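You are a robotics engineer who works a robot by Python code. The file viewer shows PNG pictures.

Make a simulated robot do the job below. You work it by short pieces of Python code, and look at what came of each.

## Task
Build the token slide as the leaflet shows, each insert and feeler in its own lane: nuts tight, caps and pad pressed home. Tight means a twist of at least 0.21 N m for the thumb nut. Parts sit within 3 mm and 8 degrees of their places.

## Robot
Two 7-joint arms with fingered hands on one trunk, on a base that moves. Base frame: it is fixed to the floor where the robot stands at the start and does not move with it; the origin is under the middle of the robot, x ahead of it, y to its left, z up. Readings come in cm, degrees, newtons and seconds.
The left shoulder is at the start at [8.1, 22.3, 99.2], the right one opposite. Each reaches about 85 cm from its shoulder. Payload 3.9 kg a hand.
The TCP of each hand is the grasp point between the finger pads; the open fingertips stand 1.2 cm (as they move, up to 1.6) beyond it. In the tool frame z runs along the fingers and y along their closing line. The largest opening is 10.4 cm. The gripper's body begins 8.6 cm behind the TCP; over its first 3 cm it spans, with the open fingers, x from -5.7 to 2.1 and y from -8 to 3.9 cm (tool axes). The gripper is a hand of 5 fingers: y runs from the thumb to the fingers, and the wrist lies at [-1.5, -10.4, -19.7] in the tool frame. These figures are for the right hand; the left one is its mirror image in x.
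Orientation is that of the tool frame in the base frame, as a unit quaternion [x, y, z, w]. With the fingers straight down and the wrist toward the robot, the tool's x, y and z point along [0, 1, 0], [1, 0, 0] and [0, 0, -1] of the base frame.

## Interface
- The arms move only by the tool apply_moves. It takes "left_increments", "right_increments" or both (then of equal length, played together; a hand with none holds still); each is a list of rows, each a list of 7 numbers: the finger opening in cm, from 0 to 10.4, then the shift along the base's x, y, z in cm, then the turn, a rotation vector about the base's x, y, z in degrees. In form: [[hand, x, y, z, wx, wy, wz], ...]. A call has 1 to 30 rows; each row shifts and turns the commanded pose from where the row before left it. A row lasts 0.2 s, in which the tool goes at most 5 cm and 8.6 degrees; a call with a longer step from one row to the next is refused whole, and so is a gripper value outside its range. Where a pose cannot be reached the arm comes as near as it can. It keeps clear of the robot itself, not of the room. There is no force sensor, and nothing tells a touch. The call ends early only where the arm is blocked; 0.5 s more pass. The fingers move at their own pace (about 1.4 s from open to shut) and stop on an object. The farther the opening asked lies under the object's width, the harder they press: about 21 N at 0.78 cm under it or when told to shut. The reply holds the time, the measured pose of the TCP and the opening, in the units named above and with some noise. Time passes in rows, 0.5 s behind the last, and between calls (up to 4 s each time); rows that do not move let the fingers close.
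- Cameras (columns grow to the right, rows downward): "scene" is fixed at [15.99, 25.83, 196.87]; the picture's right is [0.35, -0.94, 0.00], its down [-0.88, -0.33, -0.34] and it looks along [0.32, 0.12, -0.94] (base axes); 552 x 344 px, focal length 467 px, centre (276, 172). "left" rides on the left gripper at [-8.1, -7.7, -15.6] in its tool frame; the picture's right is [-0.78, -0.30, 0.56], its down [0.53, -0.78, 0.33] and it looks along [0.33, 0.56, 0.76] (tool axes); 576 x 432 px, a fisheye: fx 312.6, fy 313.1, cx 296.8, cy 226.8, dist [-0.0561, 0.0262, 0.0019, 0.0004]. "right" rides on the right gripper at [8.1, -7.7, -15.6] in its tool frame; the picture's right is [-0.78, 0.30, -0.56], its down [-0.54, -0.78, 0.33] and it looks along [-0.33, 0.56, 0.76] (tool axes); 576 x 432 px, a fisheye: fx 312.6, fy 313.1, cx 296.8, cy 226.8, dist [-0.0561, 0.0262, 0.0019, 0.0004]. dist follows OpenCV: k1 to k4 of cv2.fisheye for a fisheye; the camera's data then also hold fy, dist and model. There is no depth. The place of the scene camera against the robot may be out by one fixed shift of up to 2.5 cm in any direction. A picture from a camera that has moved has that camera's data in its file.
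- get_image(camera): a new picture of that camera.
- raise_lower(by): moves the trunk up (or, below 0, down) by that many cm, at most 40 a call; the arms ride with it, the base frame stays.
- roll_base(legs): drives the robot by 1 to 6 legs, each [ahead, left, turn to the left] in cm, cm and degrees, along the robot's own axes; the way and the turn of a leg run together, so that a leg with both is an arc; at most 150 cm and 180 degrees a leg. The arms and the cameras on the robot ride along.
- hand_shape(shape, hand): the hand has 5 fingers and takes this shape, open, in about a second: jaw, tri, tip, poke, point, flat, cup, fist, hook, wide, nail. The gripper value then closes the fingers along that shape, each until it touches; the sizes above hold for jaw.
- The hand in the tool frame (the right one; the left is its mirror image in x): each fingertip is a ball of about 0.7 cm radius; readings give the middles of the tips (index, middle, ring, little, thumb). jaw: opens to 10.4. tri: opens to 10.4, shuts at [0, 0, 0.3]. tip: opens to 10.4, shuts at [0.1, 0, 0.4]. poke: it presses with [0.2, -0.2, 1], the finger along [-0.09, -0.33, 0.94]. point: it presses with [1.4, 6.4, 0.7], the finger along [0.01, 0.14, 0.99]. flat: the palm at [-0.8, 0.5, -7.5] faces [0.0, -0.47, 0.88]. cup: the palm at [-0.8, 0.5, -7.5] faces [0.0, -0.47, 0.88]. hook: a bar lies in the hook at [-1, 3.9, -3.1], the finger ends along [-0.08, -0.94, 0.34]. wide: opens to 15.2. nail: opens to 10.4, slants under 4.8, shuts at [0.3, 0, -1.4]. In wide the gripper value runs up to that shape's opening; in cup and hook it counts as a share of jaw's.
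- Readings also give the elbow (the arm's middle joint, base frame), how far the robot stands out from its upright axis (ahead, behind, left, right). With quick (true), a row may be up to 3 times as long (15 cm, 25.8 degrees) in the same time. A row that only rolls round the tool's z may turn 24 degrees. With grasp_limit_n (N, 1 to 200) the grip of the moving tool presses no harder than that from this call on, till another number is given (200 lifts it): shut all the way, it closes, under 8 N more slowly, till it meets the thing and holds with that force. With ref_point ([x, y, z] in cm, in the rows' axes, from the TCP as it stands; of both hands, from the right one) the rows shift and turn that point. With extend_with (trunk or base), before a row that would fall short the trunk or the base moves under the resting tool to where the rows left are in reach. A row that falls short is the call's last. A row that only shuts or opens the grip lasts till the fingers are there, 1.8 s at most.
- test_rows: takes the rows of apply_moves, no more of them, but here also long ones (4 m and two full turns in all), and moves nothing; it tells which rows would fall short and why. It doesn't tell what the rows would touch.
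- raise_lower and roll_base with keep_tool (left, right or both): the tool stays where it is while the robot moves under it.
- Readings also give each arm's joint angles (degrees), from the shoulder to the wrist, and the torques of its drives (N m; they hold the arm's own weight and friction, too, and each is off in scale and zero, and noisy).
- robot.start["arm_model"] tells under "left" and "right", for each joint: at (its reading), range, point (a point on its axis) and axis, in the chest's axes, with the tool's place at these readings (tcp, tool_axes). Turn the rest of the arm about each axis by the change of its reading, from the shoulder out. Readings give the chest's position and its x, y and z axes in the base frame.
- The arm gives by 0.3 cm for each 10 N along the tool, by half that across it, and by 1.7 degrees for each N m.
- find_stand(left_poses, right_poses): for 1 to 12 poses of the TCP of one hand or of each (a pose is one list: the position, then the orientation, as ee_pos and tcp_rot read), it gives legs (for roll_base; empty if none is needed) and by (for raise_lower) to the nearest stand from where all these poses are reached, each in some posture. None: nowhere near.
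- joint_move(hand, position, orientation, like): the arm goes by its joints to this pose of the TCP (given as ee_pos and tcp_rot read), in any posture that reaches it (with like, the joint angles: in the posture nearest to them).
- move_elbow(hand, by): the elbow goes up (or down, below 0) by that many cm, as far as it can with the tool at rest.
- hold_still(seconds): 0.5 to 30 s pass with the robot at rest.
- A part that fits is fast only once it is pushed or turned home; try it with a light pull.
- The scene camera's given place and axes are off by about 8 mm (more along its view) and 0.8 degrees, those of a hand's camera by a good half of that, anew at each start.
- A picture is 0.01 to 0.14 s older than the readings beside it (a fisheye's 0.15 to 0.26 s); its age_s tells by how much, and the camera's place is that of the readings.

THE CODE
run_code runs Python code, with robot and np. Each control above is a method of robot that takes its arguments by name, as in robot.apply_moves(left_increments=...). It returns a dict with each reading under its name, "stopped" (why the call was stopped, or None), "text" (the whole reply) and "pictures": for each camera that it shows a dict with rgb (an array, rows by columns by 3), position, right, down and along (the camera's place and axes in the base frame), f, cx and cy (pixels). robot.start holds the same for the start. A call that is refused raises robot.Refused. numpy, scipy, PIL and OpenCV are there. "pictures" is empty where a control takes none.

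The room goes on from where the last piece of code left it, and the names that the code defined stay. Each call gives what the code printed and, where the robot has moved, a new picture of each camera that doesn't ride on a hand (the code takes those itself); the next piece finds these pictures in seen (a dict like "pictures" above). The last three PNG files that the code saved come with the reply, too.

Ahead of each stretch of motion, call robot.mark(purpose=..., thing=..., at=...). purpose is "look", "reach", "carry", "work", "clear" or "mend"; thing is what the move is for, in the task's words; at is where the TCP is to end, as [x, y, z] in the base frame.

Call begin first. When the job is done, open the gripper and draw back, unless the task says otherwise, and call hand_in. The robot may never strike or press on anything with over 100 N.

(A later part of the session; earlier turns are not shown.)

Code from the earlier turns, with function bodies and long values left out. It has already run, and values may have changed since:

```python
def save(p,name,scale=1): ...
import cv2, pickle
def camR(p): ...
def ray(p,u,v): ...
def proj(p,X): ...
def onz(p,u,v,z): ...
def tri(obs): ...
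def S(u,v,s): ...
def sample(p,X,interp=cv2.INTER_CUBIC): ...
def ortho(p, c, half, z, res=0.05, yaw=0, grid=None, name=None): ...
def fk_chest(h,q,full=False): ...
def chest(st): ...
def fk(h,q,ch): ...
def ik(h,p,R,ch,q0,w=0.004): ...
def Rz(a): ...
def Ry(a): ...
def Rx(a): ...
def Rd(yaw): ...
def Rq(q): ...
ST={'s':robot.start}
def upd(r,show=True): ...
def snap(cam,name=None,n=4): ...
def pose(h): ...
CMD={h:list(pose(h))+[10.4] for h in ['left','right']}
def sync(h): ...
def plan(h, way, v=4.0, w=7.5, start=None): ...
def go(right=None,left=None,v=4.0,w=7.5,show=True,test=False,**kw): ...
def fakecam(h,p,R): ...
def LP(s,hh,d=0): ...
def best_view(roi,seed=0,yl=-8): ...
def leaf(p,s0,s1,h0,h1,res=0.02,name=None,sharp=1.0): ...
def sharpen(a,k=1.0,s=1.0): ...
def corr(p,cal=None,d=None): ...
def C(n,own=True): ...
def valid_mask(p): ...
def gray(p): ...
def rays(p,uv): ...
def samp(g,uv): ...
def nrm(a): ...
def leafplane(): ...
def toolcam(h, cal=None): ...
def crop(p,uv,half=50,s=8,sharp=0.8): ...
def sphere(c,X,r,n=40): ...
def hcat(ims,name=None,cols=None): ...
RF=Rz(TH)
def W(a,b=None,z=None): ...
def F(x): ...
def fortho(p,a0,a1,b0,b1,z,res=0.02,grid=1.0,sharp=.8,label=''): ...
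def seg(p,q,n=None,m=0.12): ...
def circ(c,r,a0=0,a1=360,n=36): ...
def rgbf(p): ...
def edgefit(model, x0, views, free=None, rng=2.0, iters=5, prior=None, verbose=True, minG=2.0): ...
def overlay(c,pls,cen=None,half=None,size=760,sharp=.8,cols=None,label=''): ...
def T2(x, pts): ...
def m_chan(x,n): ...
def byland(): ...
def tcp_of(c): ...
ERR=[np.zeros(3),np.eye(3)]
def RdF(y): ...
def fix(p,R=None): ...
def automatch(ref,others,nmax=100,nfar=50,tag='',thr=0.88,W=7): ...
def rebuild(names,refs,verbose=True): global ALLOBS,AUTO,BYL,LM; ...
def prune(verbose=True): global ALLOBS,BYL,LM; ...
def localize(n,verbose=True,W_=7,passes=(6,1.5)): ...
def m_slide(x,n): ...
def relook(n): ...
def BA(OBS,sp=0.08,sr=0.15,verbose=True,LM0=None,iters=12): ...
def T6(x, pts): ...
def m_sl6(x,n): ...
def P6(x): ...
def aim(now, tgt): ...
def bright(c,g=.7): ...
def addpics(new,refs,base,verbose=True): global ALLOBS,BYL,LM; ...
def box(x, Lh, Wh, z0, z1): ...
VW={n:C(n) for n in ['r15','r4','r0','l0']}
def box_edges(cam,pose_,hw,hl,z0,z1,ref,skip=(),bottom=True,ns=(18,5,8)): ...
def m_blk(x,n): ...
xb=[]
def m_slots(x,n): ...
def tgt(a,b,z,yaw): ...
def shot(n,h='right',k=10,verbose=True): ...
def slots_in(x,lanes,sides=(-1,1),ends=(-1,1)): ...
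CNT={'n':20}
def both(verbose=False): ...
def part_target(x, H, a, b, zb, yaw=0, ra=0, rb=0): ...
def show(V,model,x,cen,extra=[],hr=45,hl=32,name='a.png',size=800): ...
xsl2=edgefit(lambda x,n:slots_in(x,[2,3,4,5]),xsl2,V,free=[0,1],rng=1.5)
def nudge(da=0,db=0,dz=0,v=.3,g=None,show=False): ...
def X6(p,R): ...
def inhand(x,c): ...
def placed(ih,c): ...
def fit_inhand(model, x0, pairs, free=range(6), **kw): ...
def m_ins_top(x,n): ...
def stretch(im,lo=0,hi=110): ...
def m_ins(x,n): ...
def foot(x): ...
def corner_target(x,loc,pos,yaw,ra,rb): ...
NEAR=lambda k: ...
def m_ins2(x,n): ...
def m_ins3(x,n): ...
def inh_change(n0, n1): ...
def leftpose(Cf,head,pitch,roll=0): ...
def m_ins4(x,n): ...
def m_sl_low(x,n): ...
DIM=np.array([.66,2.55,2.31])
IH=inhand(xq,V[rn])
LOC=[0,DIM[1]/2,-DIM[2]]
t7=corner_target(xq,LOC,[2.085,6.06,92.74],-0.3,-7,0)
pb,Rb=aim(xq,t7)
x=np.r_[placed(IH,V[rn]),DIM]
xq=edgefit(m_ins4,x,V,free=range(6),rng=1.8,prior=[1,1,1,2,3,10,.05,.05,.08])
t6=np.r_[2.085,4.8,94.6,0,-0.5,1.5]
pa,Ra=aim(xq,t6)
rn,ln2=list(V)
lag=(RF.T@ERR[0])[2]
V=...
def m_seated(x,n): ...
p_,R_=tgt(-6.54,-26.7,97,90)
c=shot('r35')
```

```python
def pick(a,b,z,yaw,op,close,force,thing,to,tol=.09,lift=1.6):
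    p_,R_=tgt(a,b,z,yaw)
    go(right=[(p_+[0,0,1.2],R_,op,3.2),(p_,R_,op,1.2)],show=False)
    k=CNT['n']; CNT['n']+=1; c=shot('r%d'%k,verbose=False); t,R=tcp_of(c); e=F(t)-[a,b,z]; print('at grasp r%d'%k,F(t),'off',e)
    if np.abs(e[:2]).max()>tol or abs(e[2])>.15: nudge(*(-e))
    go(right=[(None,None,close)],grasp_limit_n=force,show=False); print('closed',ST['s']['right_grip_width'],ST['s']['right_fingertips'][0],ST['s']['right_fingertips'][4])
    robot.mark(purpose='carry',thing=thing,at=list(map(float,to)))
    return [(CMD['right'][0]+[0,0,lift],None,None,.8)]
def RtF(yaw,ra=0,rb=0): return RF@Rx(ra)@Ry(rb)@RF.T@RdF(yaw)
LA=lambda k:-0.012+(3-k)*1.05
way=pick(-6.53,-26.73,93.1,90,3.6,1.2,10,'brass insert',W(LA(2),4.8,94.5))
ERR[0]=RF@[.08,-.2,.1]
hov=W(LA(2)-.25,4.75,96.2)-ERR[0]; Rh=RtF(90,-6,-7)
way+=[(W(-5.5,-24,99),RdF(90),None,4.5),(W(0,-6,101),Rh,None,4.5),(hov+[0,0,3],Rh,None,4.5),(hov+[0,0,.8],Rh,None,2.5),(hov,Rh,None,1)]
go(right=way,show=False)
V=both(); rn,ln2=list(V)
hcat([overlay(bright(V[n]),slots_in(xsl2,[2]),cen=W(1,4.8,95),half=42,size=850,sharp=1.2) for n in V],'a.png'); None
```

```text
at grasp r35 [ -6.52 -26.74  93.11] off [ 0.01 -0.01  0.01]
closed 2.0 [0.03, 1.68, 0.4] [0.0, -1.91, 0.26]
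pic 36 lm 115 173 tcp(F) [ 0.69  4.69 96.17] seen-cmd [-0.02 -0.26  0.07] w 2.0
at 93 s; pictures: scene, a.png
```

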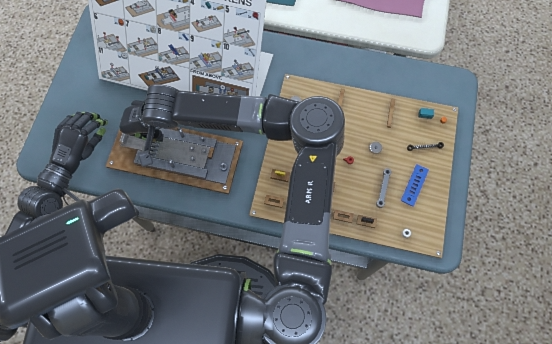

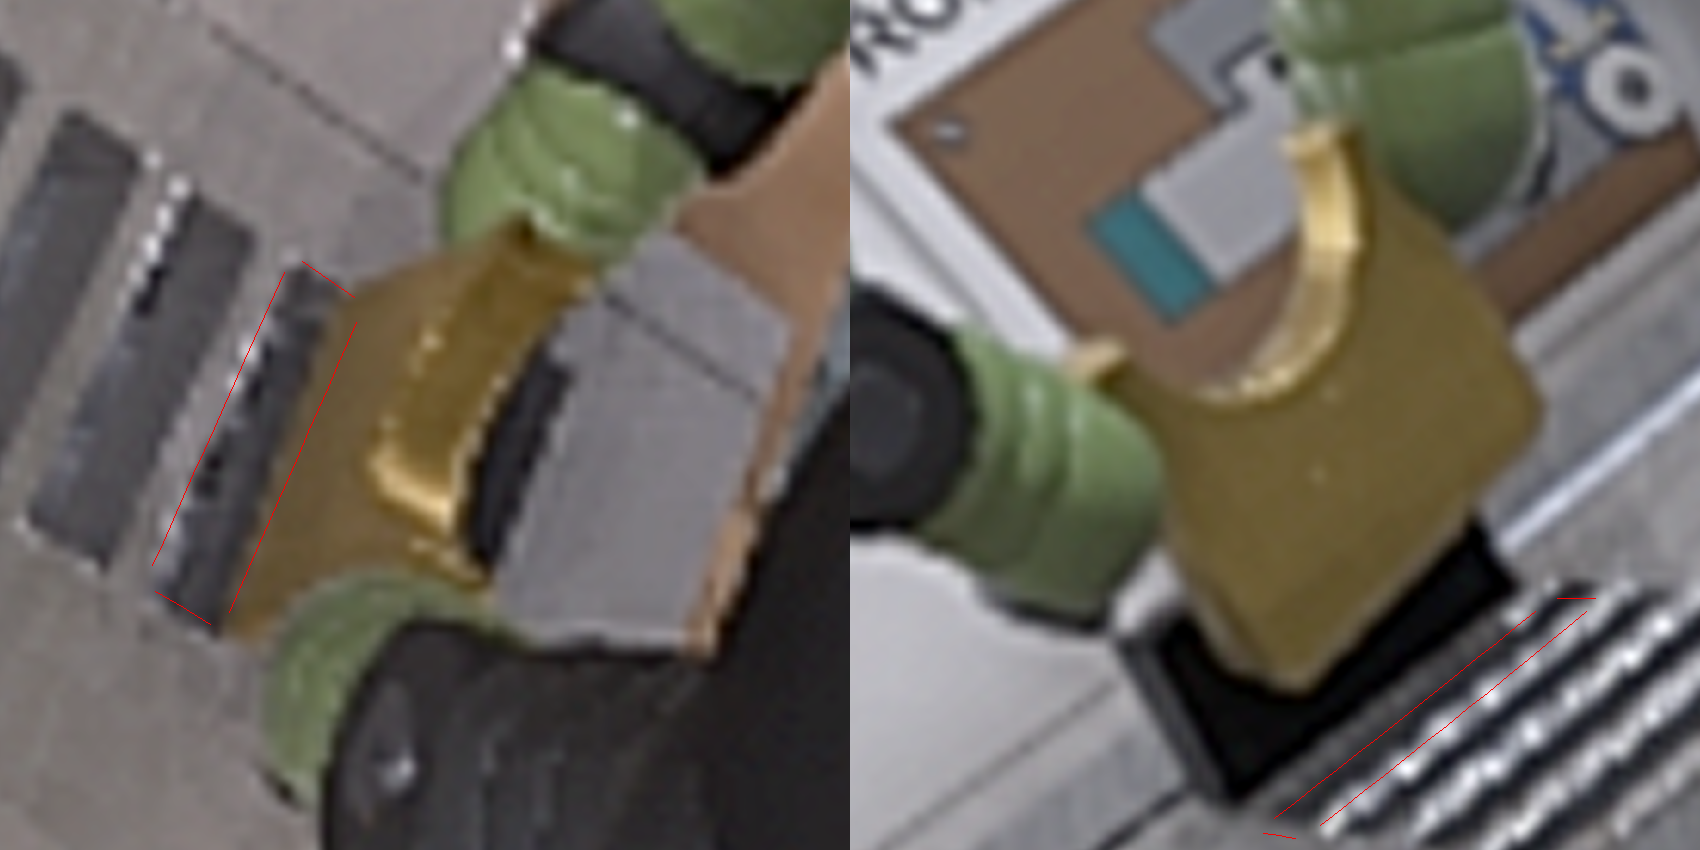

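```python
def m_br(x,n):
    w,l_,H,c_,Rn,zc=x[6]/2,x[7]/2,x[8],x[9],x[10],x[11]
    arc=lambda a,t0,t1:np.stack([np.full(16,a),Rn*np.sin(np.radians(np.linspace(t0,t1,16))),zc-Rn*np.cos(np.radians(np.linspace(t0,t1,16)))],1)
    if n[0]=='r': E=[seg((-w+c_,-1.1,-H),(-w+c_,1.1,-H),18),seg((-w,l_,-1.05),(-w,l_,-H+.3),10,.1),arc(w,-20,65)]
    else: E=[seg((-w+c_,-1.1,-H),(-w+c_,1.1,-H),18),seg((-w,-l_,-1.15),(-w,-l_,-H+.3),12,.1),seg((w,l_,-1.25),(w,l_,-H+.3),10,.1),arc(w,-60,25),arc(-w,-60,-5)]
    return [T6(x,e) for e in E]
t,R=tcp_of(V[rn]); x0=np.r_[F(t)+[.03,.1,0],0,-6,-7,.66,2.6,2.3,.09,1.0,.16]
xb1=edgefit(m_br,x0,V,free=range(6),rng=2.5,prior=[1,1,1,1.5,3,10,.03,.04,.1,.03,.1,.1])
xb1=edgefit(m_br,xb1,V,rng=1.5,prior=[1,1,1,1.5,3,10,.03,.04,.1,.03,.1,.1]); print(inhand(xb1,V[rn])[0],F(T6(xb1,[[0,1.2,-xb1[8]],[0,-1.2,-xb1[8]]])).ravel())
hcat([overlay(bright(V[n]),m_br(xb1,n),cen=W(1,4.8,95),half=36,size=850,sharp=1.2) for n in V],'a.png'); None
```

```text
fit [ 0.83  4.71 96.1  -0.06 -7.3  -4.66  0.66  2.6   2.3   0.09  1.    0.16] sd [0.02 0.02 0.01 0.95 0.63 0.77] rms 0.37
fit [ 0.77  4.73 96.12 -0.85 -8.09 -7.24  0.71  2.62  2.31  0.07  1.02  0.18] sd [0.04 0.04 0.12 1.25 0.87 1.22 0.03 0.03 0.12 0.03 0.07 0.13] rms 0.27
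[-0.08  0.05  0.06] [ 1.07  5.59 93.68  1.04  3.21 94.02]
at 93 s; pictures: a.png
```

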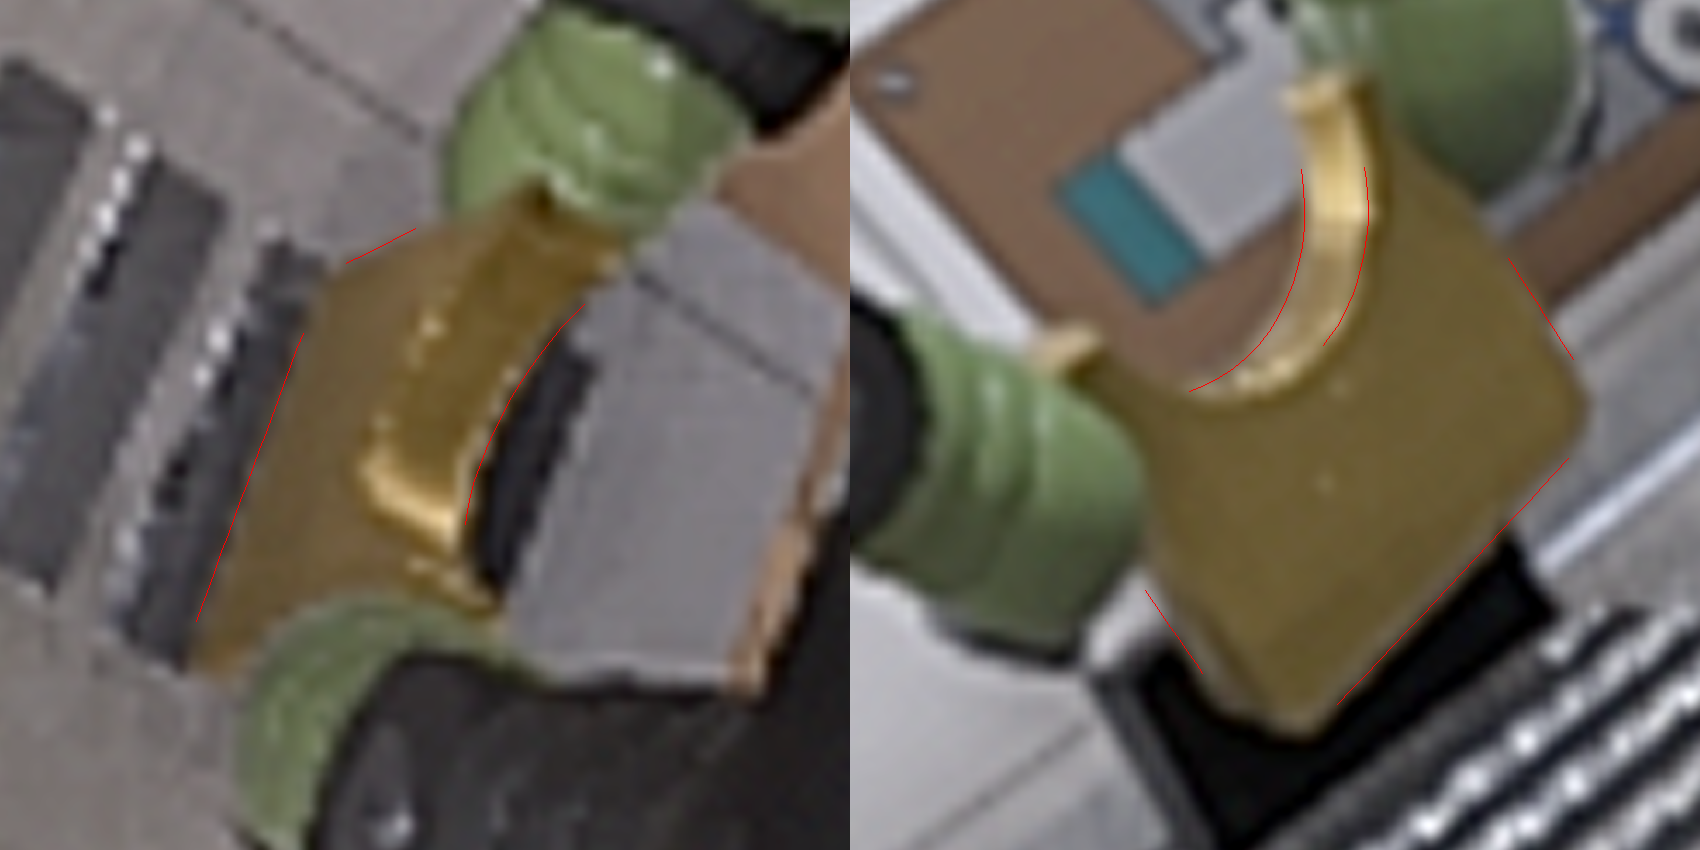

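```python
DB=np.array([.68,2.6,2.31,.08,1.01,.17]); xb1=edgefit(m_br,np.r_[xb1[:6],DB],V,free=range(6),rng=1.5,prior=[1,1,1,1,3,10]+[1]*6); IH=inhand(xb1,V[rn])
def footc(x,H): return F(T6(x,[0,0,-H]))
def insert_step(x,H,a,b,zb,ra,rb,v=.25,w=3,yaw=0,pre=None):
    t6=part_target(x,H,a,b,zb,yaw,ra,rb); p_,R_=aim(x,t6)
    go(right=([(p_+[0,0,pre],R_,None,.6)] if pre else [])+[(p_,R_,None,v)],w=w,show=False)
    V=both(); rn=list(V)[0]; x2=np.r_[placed(IH,V[rn]),x[6:]]; print('foot',footc(x2,H),'angles',x2[3:6]); return V,x2
V,x=insert_step(xb1,2.31,LA(2),4.79,93.15,-3,-1,pre=.25)
hcat([overlay(bright(V[n]),m_br(x,n)+slots_in(xsl2,[2]),cen=W(1,4.8,94.2),half=36,size=700,sharp=1.2) for n in V],'a.png'); None
```

```text
fit [ 0.79  4.71 96.12 -0.16 -7.57 -5.91  0.68  2.6   2.31  0.08  1.01  0.17] sd [0.02 0.02 0.01 0.9  0.57 0.71] rms 0.30
pic 37 lm 123 166 tcp(F) [ 0.99  4.82 95.55] seen-cmd [ 0.07 -0.33  0.1 ] w 2.0
foot [ 1.13  4.73 93.18] angles [ 0.28 -2.84 -0.93]
at 95 s; pictures: scene, a.png
```

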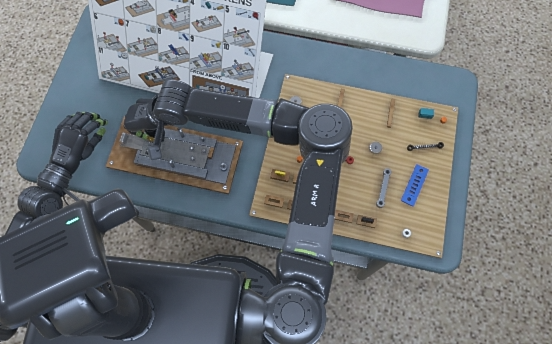

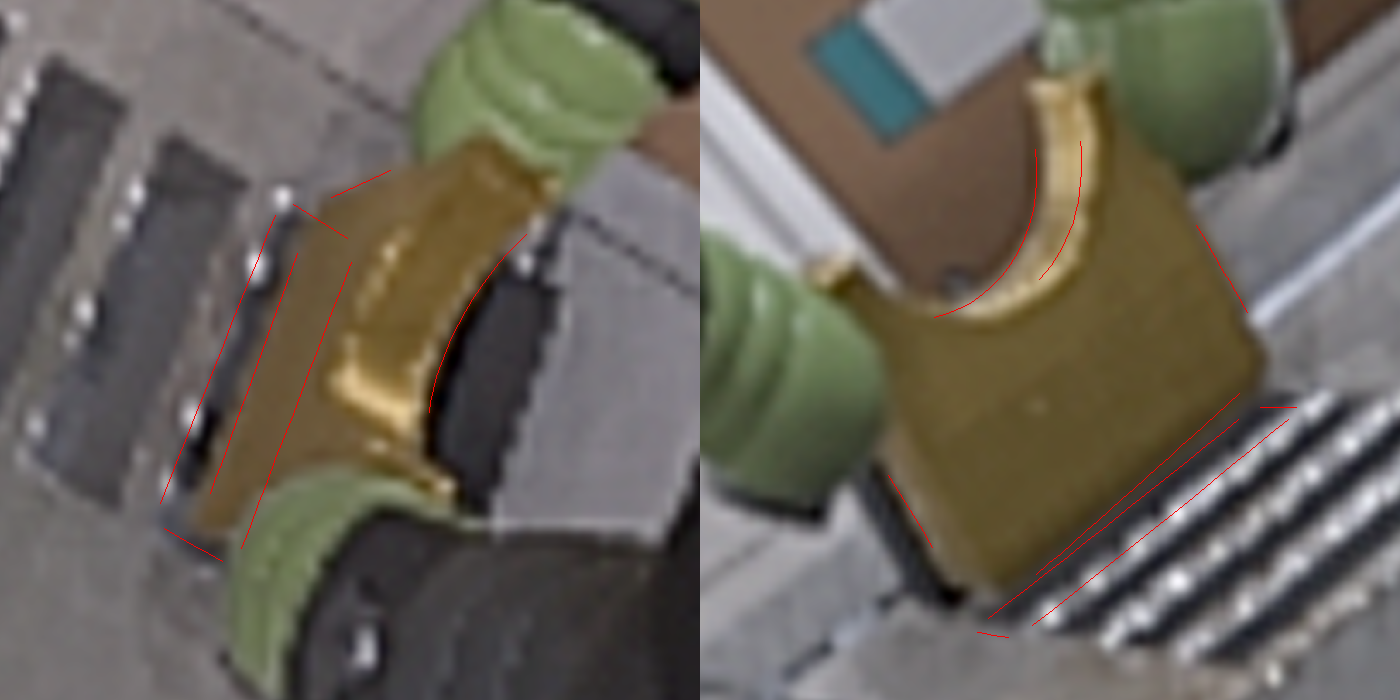

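```python
PB=[1,1,1,1,3,10]+[1]*6
x=edgefit(m_br,x,V,free=range(6),rng=1.5,prior=PB); print(footc(x,2.31)); IH=inhand(x,V[list(V)[0]])
V,x=insert_step(x,2.31,LA(2),4.79,92.75,-1.5,0,v=.15,pre=.35)
hcat([overlay(bright(V[n]),m_br(x,n)+slots_in(xsl2,[2]),cen=W(1,4.8,94.2),half=36,size=700,sharp=1.2) for n in V],'a.png'); None
```

```text
fit [ 1.02  4.8  95.49 -1.04 -0.4  -1.68  0.68  2.6   2.31  0.08  1.01  0.17] sd [0.02 0.02 0.01 0.88 0.6  0.72] rms 0.30
[ 1.09  4.78 93.19]
pic 38 lm 112 168 tcp(F) [ 1.03  4.95 95.13] seen-cmd [ 0.09 -0.25  0.12] w 2.0
foot [ 1.06  4.86 92.76] angles [-0.34 -1.67 -0.03]
at 96 s; pictures: scene, a.png
```

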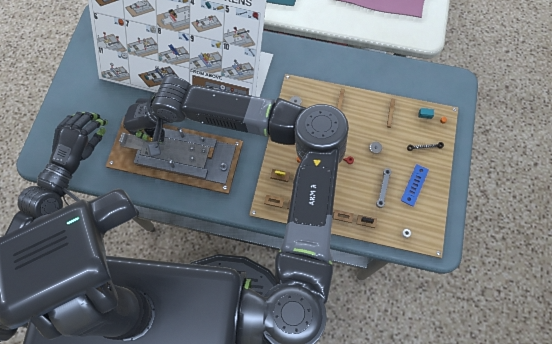

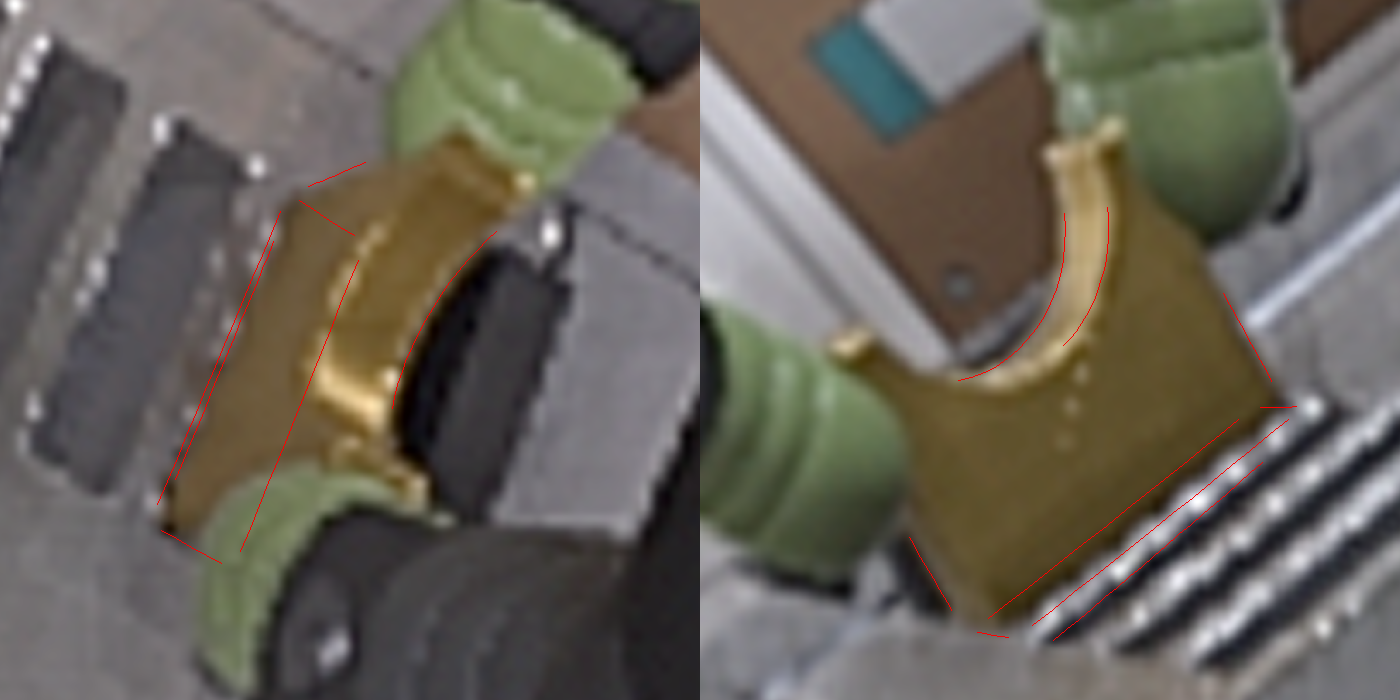

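```python
def finish(x,H,a,b,zb,thing,op=3.6,up=5.5):
    t6=part_target(x,H,a,b,zb,0,0,0); p_,R_=aim(x,t6); go(right=[(p_,R_,None,.2)],w=2,show=False)
    V=both(); lag=(RF.T@ERR[0])[2]
    if lag>.25: print('LOADED'); return None
    robot.mark(purpose='clear',thing=thing,at=list(p_+[0,0,up]))
    go(right=[(None,None,op-.7),(None,None,op-.2),(None,None,op),(p_+[0,0,1.5],None,op)],show=False)
    return [(p_+[0,0,up],None,op,4)]
def fetch_insert(way,b,lane,thing,ztop=93.1,a=-6.53):
    robot.mark(purpose='reach',thing=thing,at=list(W(a,b,ztop)))
    ERR[0]=RF@[.03,-.14,.06]; ERR[1]=np.eye(3); p_,R_=tgt(a,b,ztop+3.5,90)
    go(right=way+[(W(-1,-8,100.8),RdF(90),3.6,4.5),(p_+[0,0,1.5],R_,None,4.5),(p_,R_,None,1.5)],show=False)
    k=CNT['n']; CNT['n']+=1; c=shot('r%d'%k,verbose=False); print('hover r%d'%k,F(tcp_of(c)[0])); return c
def carry_insert(way,lane,z=95.8):
    ERR[0]=RF@[.06,-.27,.1]; hov=W(LA(lane)-.08,4.8,z)-ERR[0]; Rh=RtF(90,-1,0); p0=way[-1][0]
    go(right=way+[(p0+RF@[1,3,4],None,None,4.5),(W(0,-6,101),Rh,None,4.5),(hov+[0,0,3.5],Rh,None,4.5),(hov+[0,0,1],Rh,None,2.5),(hov,Rh,None,1)],show=False)
    return both()
way=finish(x,2.31,LA(2),4.79,92.15,'brass insert')
if way:
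    c=fetch_insert(way,-32.2,3,'brass insert')
    hcat([fortho(bright(cc),-8,-5,-40,-30,93.1,0.008,grid=.5) for cc in [C('r4'),c]],'a.png',1)
    l=shot('l_chk','left',verbose=False); crop(bright(l),proj(l,W(1,4.8,94)),36,9)[0].save('b.png')
```

```text
pic 39 lm 117 166 tcp(F) [ 0.96  4.84 94.53] seen-cmd [ 0.04 -0.23  0.13] w 2.17
hover r40 [ -6.48 -32.24  96.68]
at 104 s; pictures: scene, a.png, b.png
```

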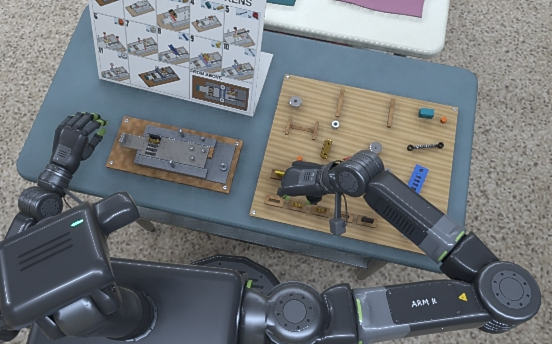

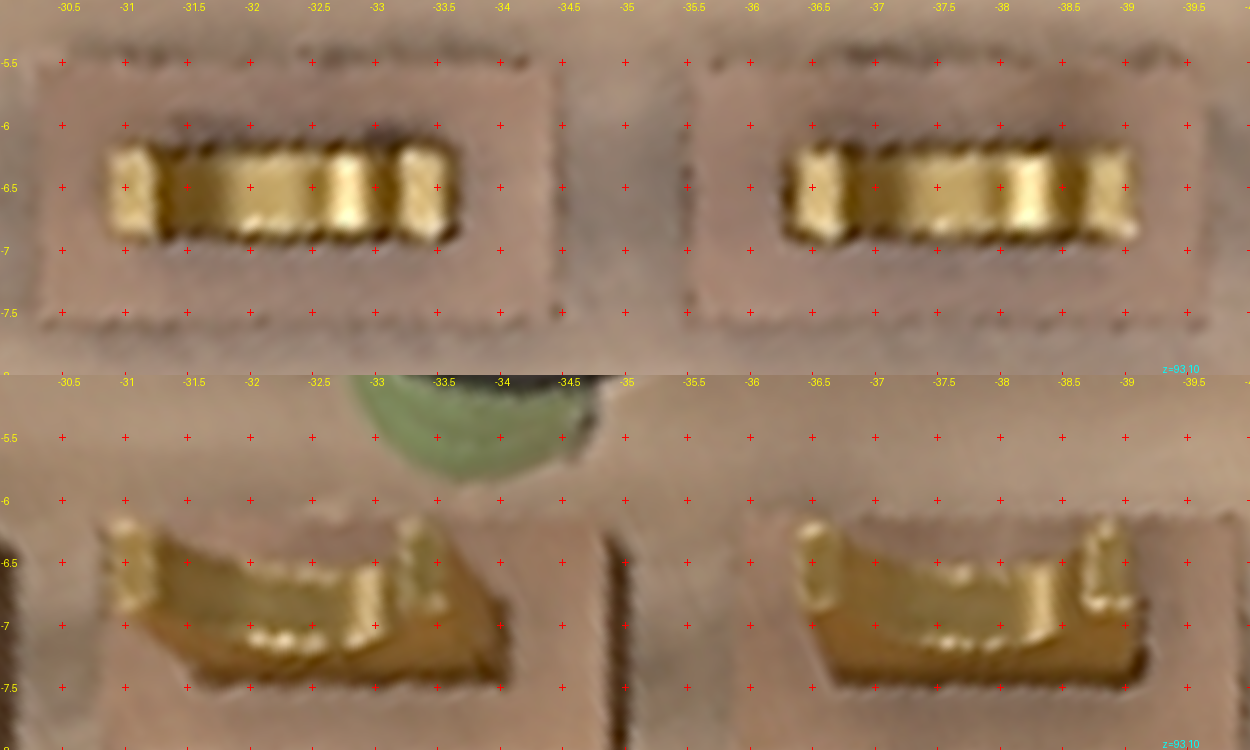

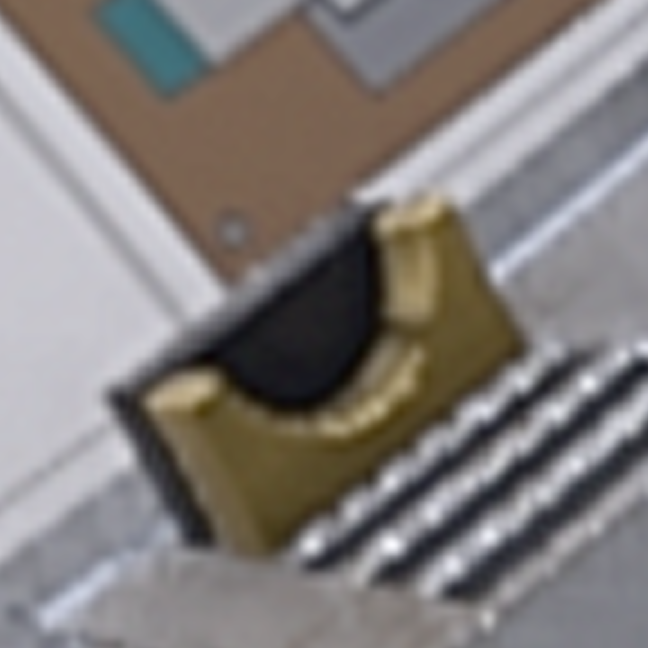

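```python
way=pick(-6.53,-32.21,93.1,90,3.6,1.2,10,'brass insert',W(LA(3),4.8,94.5))
V=carry_insert(way,3,96.3); rn,ln2=list(V)
IHB=inhand(xb1,C('r36'))
x=edgefit(m_br,np.r_[placed(IHB,V[rn]),DB],V,free=range(6),rng=2,prior=PB); print('prior',placed(IHB,V[rn]),'foot',footc(x,2.31)); IH=inhand(x,V[rn])
hcat([overlay(bright(V[n]),m_br(x,n)+slots_in(xsl2,[3]),cen=W(0,4.8,94.8),half=38,size=750,sharp=1.2) for n in V],'a.png'); None
```

```text
at grasp r41 [ -6.52 -32.22  93.03] off [ 0.01 -0.01 -0.07]
closed 2.2 [0.1, 1.75, 0.46] [0.03, -1.97, 0.3]
pic 42 lm 119 166 tcp(F) [ 0.06  5.02 96.27] seen-cmd [ 0.22 -0.05  0.07] w 2.2
fit [ 0.1   5.19 96.25 -0.37 -4.83  0.42  0.68  2.6   2.31  0.08  1.01  0.17] sd [0.02 0.02 0.01 0.94 0.65 0.78] rms 0.37
prior [ 0.16  5.05 96.21  0.16 -2.45  1.09] foot [ 0.09  4.99 93.94]
at 111 s; pictures: scene, a.png
```

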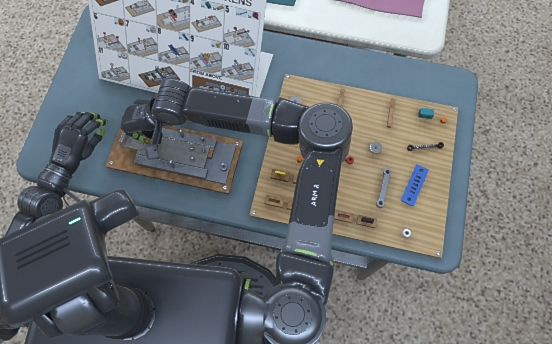

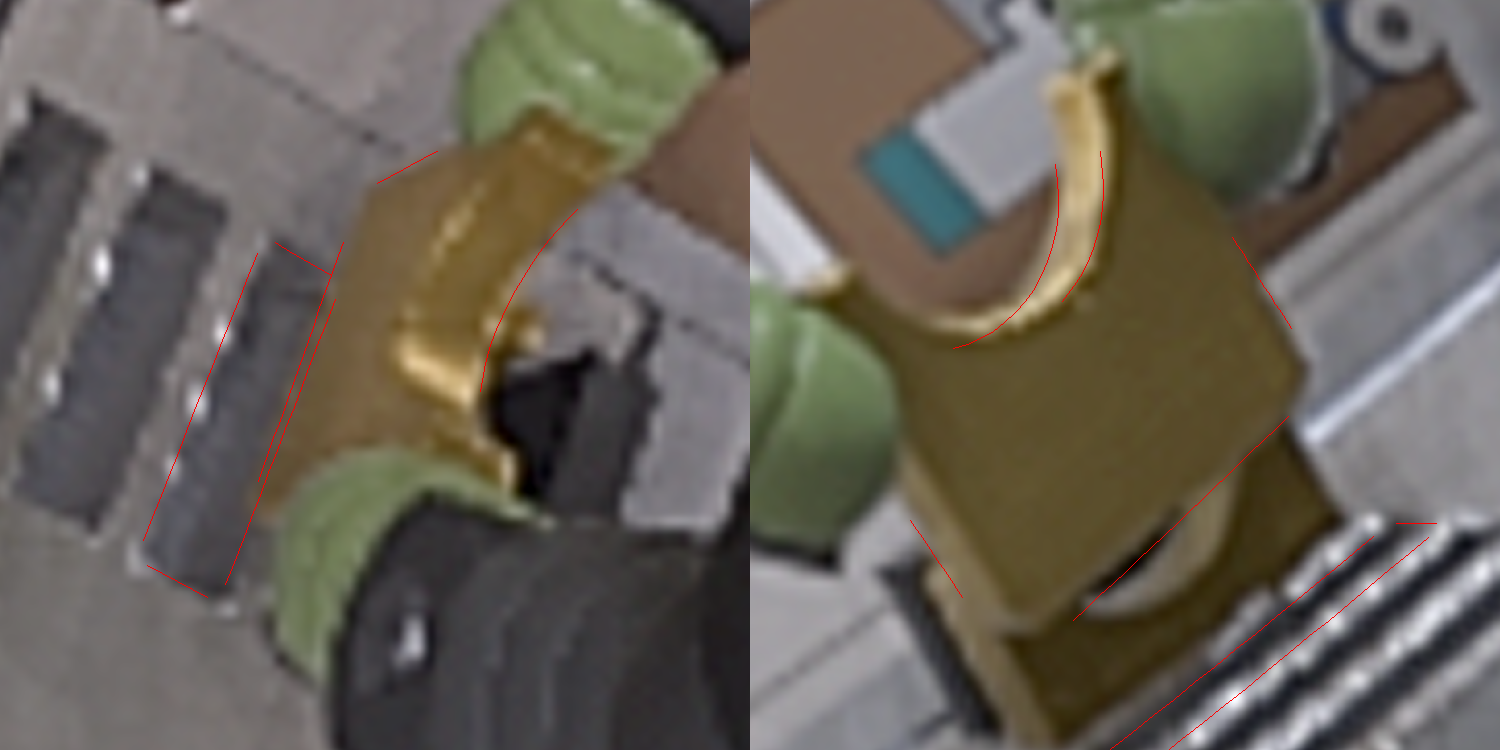

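```python
def multifit(model,x0,V,starts,free=range(6),**kw):
    best=None
    for d in starts:
        x=np.array(x0,float); x[:6]+=d; x=edgefit(model,x,V,free=free,verbose=False,iters=4,**kw); s=edgescore(model,x,V)
        if best is None or s>best[0]: best=(s,x)
    print('best',round(best[0],2),best[1][:6]); return best[1]
def edgescore(model,x,V):
    tot=[]
    for n,c in V.items():
        im=rgbf(c)
        for pl in model(x,n):
            uv=proj(c,pl); t=np.gradient(uv,axis=0); t/=np.linalg.norm(t,axis=1,keepdims=True)+1e-9; nr=np.stack([-t[:,1],t[:,0]],1)
            s=np.array([-2.5,-1.5,-.6,.6,1.5,2.5]); q=(uv[:,None]+nr[:,None]*s[None,:,None]).astype(np.float32); v=cv2.remap(im,q[...,0],q[...,1],cv2.INTER_CUBIC)
            g=np.linalg.norm(v[:,3]-v[:,2],axis=1); side=np.maximum(np.linalg.norm(v[:,2]-v[:,1],axis=1),np.linalg.norm(v[:,4]-v[:,3],axis=1))
            tot.append(g/(g+side+3))
    return np.concatenate(tot).mean()
STARTS=[[0,0,dz,0,dp,0] for dz in (-.06,.04,.12) for dp in (-2,1,3.5)]
x=multifit(m_br,np.r_[placed(IHB,V[rn]),DB],V,STARTS,rng=1.3,prior=PB); print('foot',footc(x,2.31)); IH=inhand(x,V[rn])
hcat([overlay(bright(V[n]),m_br(x,n)+slots_in(xsl2,[3]),cen=W(0,4.8,94.8),half=38,size=750,sharp=1.2) for n in V],'a.png'); None
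```

```text
best 0.55 [ 0.08  5.14 96.3  -0.99 -2.91 -0.14]
foot [ 0.08  5.03 93.99]
at 111 s; pictures: a.png
```

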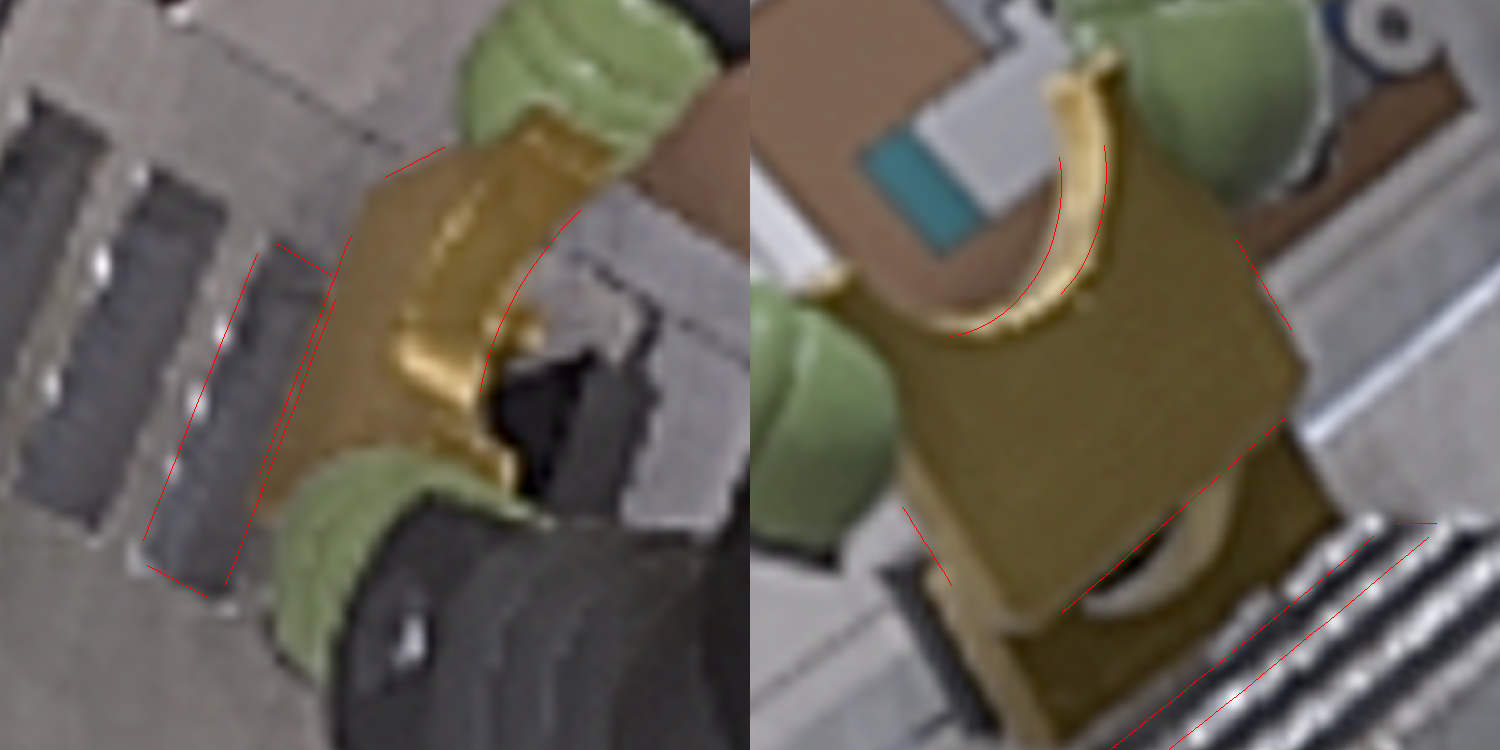

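```python
V,x=insert_step(x,2.31,LA(3),4.80,93.2,-1.5,0,v=.4)
x2=multifit(m_br,x,V,[[0]*6,[0,-.05,.03,0,1.5,0]],rng=1.3,prior=PB); print('refit foot',footc(x2,2.31))
hcat([overlay(bright(V[n]),m_br(x2,n)+slots_in(xsl2,[3]),cen=W(0,4.8,94.2),half=36,size=700,sharp=1.2) for n in V],'a.png')
if np.linalg.norm(footc(x2,2.31)-footc(x,2.31))<.1:
    x=x2; IH=inhand(x,V[list(V)[0]]); V,x=insert_step(x,2.31,LA(3),4.78,92.72,-1,0,v=.15,pre=.4)
    hcat([overlay(bright(V[n]),m_br(x,n)+slots_in(xsl2,[3]),cen=W(0,4.8,94.2),half=36,size=600,sharp=1.2) for n in V],'b.png')
```

```text
pic 43 lm 115 187 tcp(F) [-0.13  4.59 95.5 ] seen-cmd [ 0.1  -0.19  0.09] w 2.2
foot [-0.13  4.64 93.22] angles [-0.26 -1.82  0.13]
best 0.56 [-0.1   4.7  95.56 -1.3  -0.37  2.44]
refit foot [-0.2   4.68 93.25]
pic 44 lm 110 173 tcp(F) [-0.1   4.74 95.05] seen-cmd [ 0.05 -0.17  0.17] w 2.09
foot [-0.07  4.82 92.8 ] angles [ 0.33 -0.66 -0.05]
at 115 s; pictures: scene, a.png, b.png
```

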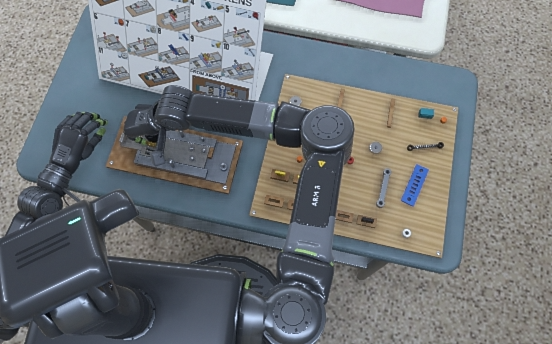

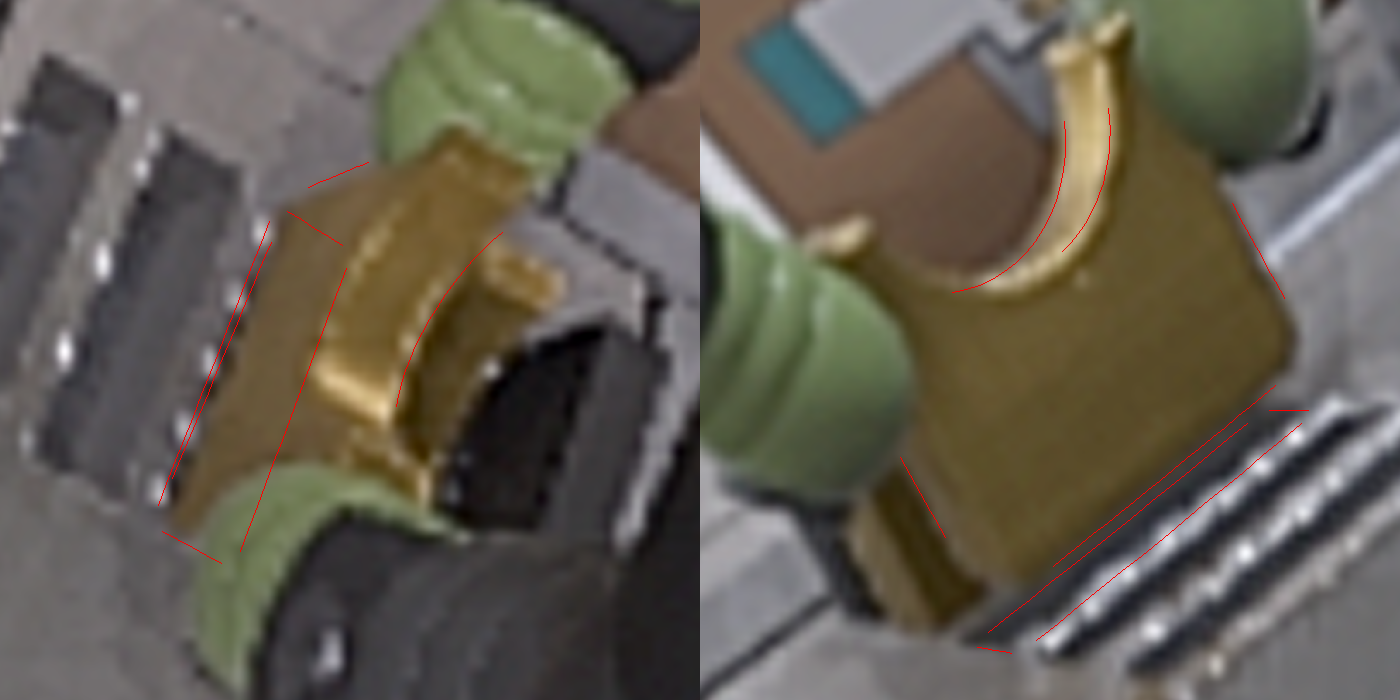

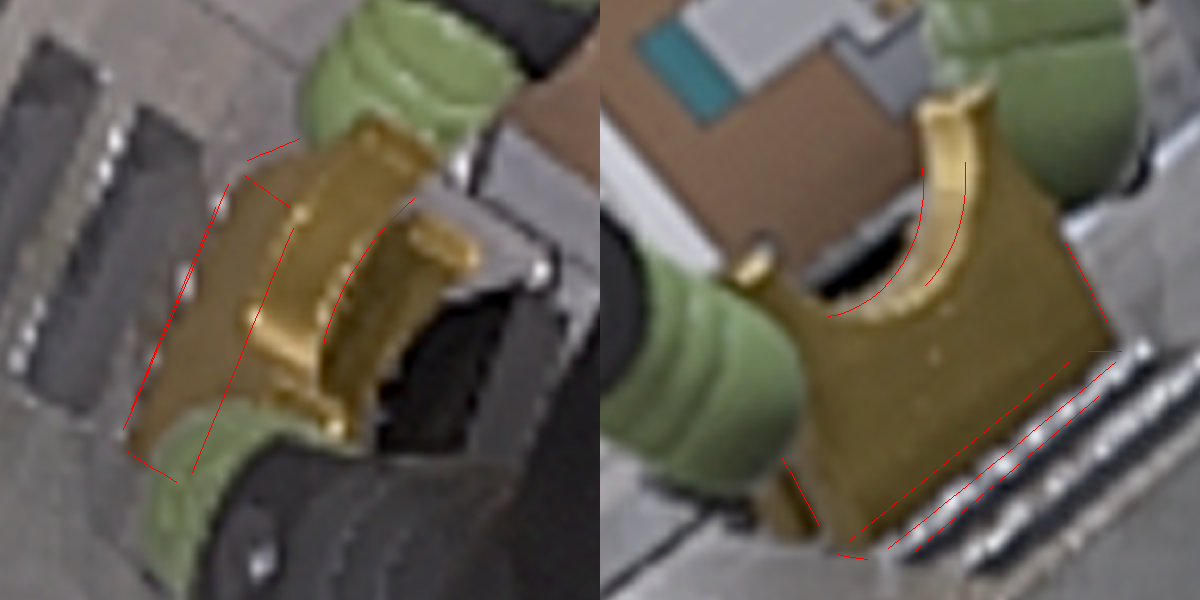

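```python
V,x=insert_step(x,2.31,LA(3),4.78,92.5,0,0,v=.15)
if (RF.T@ERR[0])[2]<.2:
    way=finish(x,2.31,LA(3),4.78,92.15,'brass insert')
    if way:
        c=fetch_insert(way,-48.7,4,'black insert',93.2,-6.55)
        VW['rx']=c; REF=[-6.5,-48.7,92.7,0]; VW.update({n:C(n) for n in ['r15','r4']})
        xk=edgefit(m_blk,xb[1],{n:VW[n] for n in ['rx','r15','r4']},rng=2,prior=[.3,.3,.3,3,.05,.1,.2])
        l=shot('l_chk','left',verbose=False); hcat([overlay(bright(c),m_blk(xk,'rx'),size=600,half=30),crop(bright(l),proj(l,W(1,4.8,94)),36,8.3)[0]],'a.png')
else: show(V,m_br,x,W(0,4.8,94.2))
```

```text
pic 45 lm 103 177 tcp(F) [ 0.01  4.67 94.75] seen-cmd [ 0.09 -0.17  0.17] w 2.09
foot [ 0.03  4.77 92.5 ] angles [-0.22 -0.04  0.07]
pic 46 lm 102 183 tcp(F) [-0.02  4.68 94.39] seen-cmd [ 0.11 -0.17  0.17] w 2.09
hover r47 [ -6.45 -48.68  96.77]
fit [ -6.54 -48.72  93.18   0.14   0.66   2.64   1.83] sd [0.01 0.01 0.02 0.3  0.01 0.01 0.03] rms 0.33
at 124 s; pictures: scene, a.png
```

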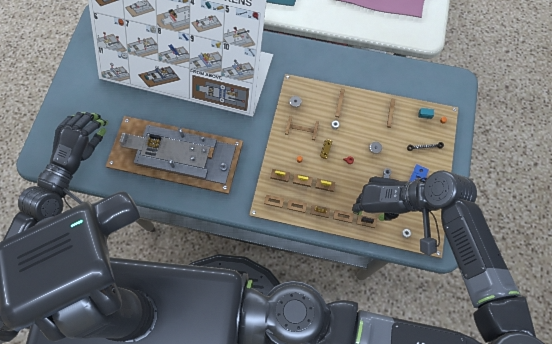

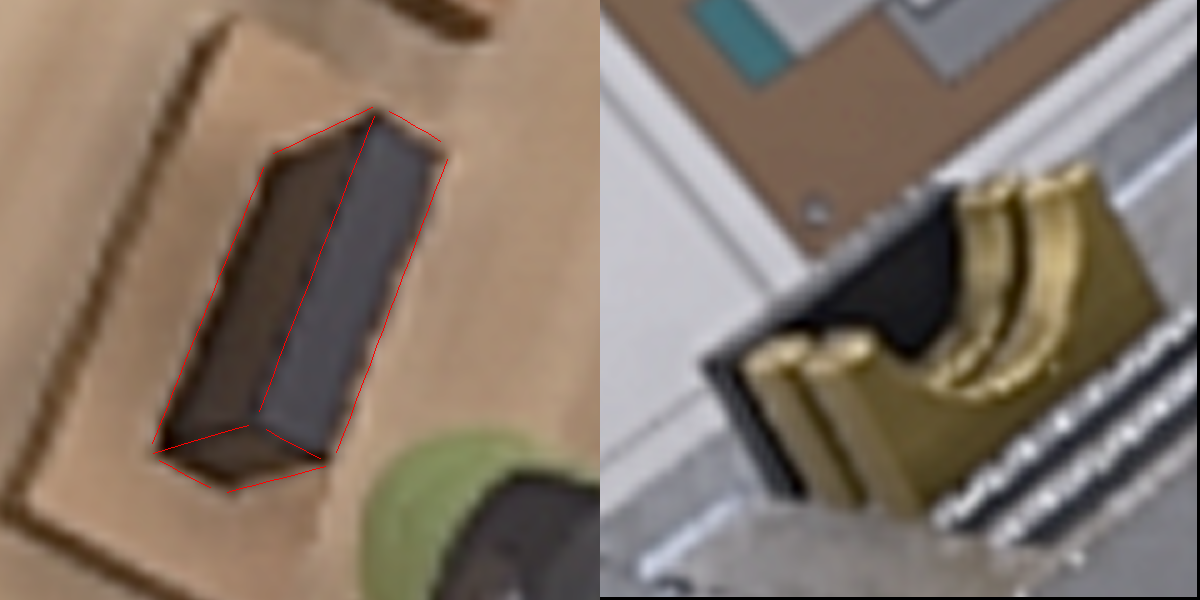

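```python
way=pick(-6.54,-48.72,93.18,90,3.6,1.2,10,'black insert',W(LA(4),4.8,94.5))
V=carry_insert(way,4,96.1); rn,ln2=list(V)
def m_bk(x,n):
    w,l_,H,c_=x[6]/2,x[7]/2,x[8],x[9]
    if n[0]=='r': E=[seg((-w+c_,-.9,-H),(-w+c_,1.1,-H),14),seg((-w,l_,-1.05),(-w,l_,-H+.3),10,.1),seg((w,-.8,0),(w,.9,0),14),seg((-w,-.6,0),(-w,.9,0),8)]
    else: E=[seg((-w+c_,-1.1,-H),(-w+c_,1.1,-H),18),seg((-w,-l_,-1.15),(-w,-l_,-H+.3),12,.1),seg((w,l_,-1.25),(w,l_,-H+.3),10,.1),seg((w,-.9,0),(w,1.1,0),10),seg((-w,-1.1,0),(-w,1.1,0),14)]
    return [T6(x,e) for e in E]
DK=np.array([.66,2.6,2.35,.08])
x=multifit(m_bk,np.r_[placed(IHB,V[rn]),DK],V,STARTS,rng=1.3,prior=PB[:10]); x=edgefit(m_bk,x,V,free=[0,1,2,3,4,5,8],rng=1.3,prior=PB[:8]+[.05,1]); print('foot',footc(x,x[8])); IH=inhand(x,V[rn])
hcat([overlay(bright(V[n],.6),m_bk(x,n)+slots_in(xsl2,[4]),cen=W(-1,4.8,94.8),half=38,size=750,sharp=1.2) for n in V],'a.png'); None
```

```text
at grasp r48 [ -6.56 -48.76  93.15] off [-0.02 -0.04 -0.03]
closed 2.33 [0.05, 1.8, 0.47] [0.03, -1.9, 0.37]
pic 49 lm 110 179 tcp(F) [-1.21  4.92 96.11] seen-cmd [-0.01 -0.15  0.11] w 2.33
best 0.58 [-1.14  5.01 96.12  0.51 -1.43  0.76]
fit [-1.1   5.02 96.07  0.3  -1.92  2.21  0.66  2.6   2.3   0.08] sd [0.02 0.02 0.01 0.77 0.71 0.6  0.02] rms 0.31
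foot [-1.19  4.94 93.78]
at 132 s; pictures: scene, a.png
```

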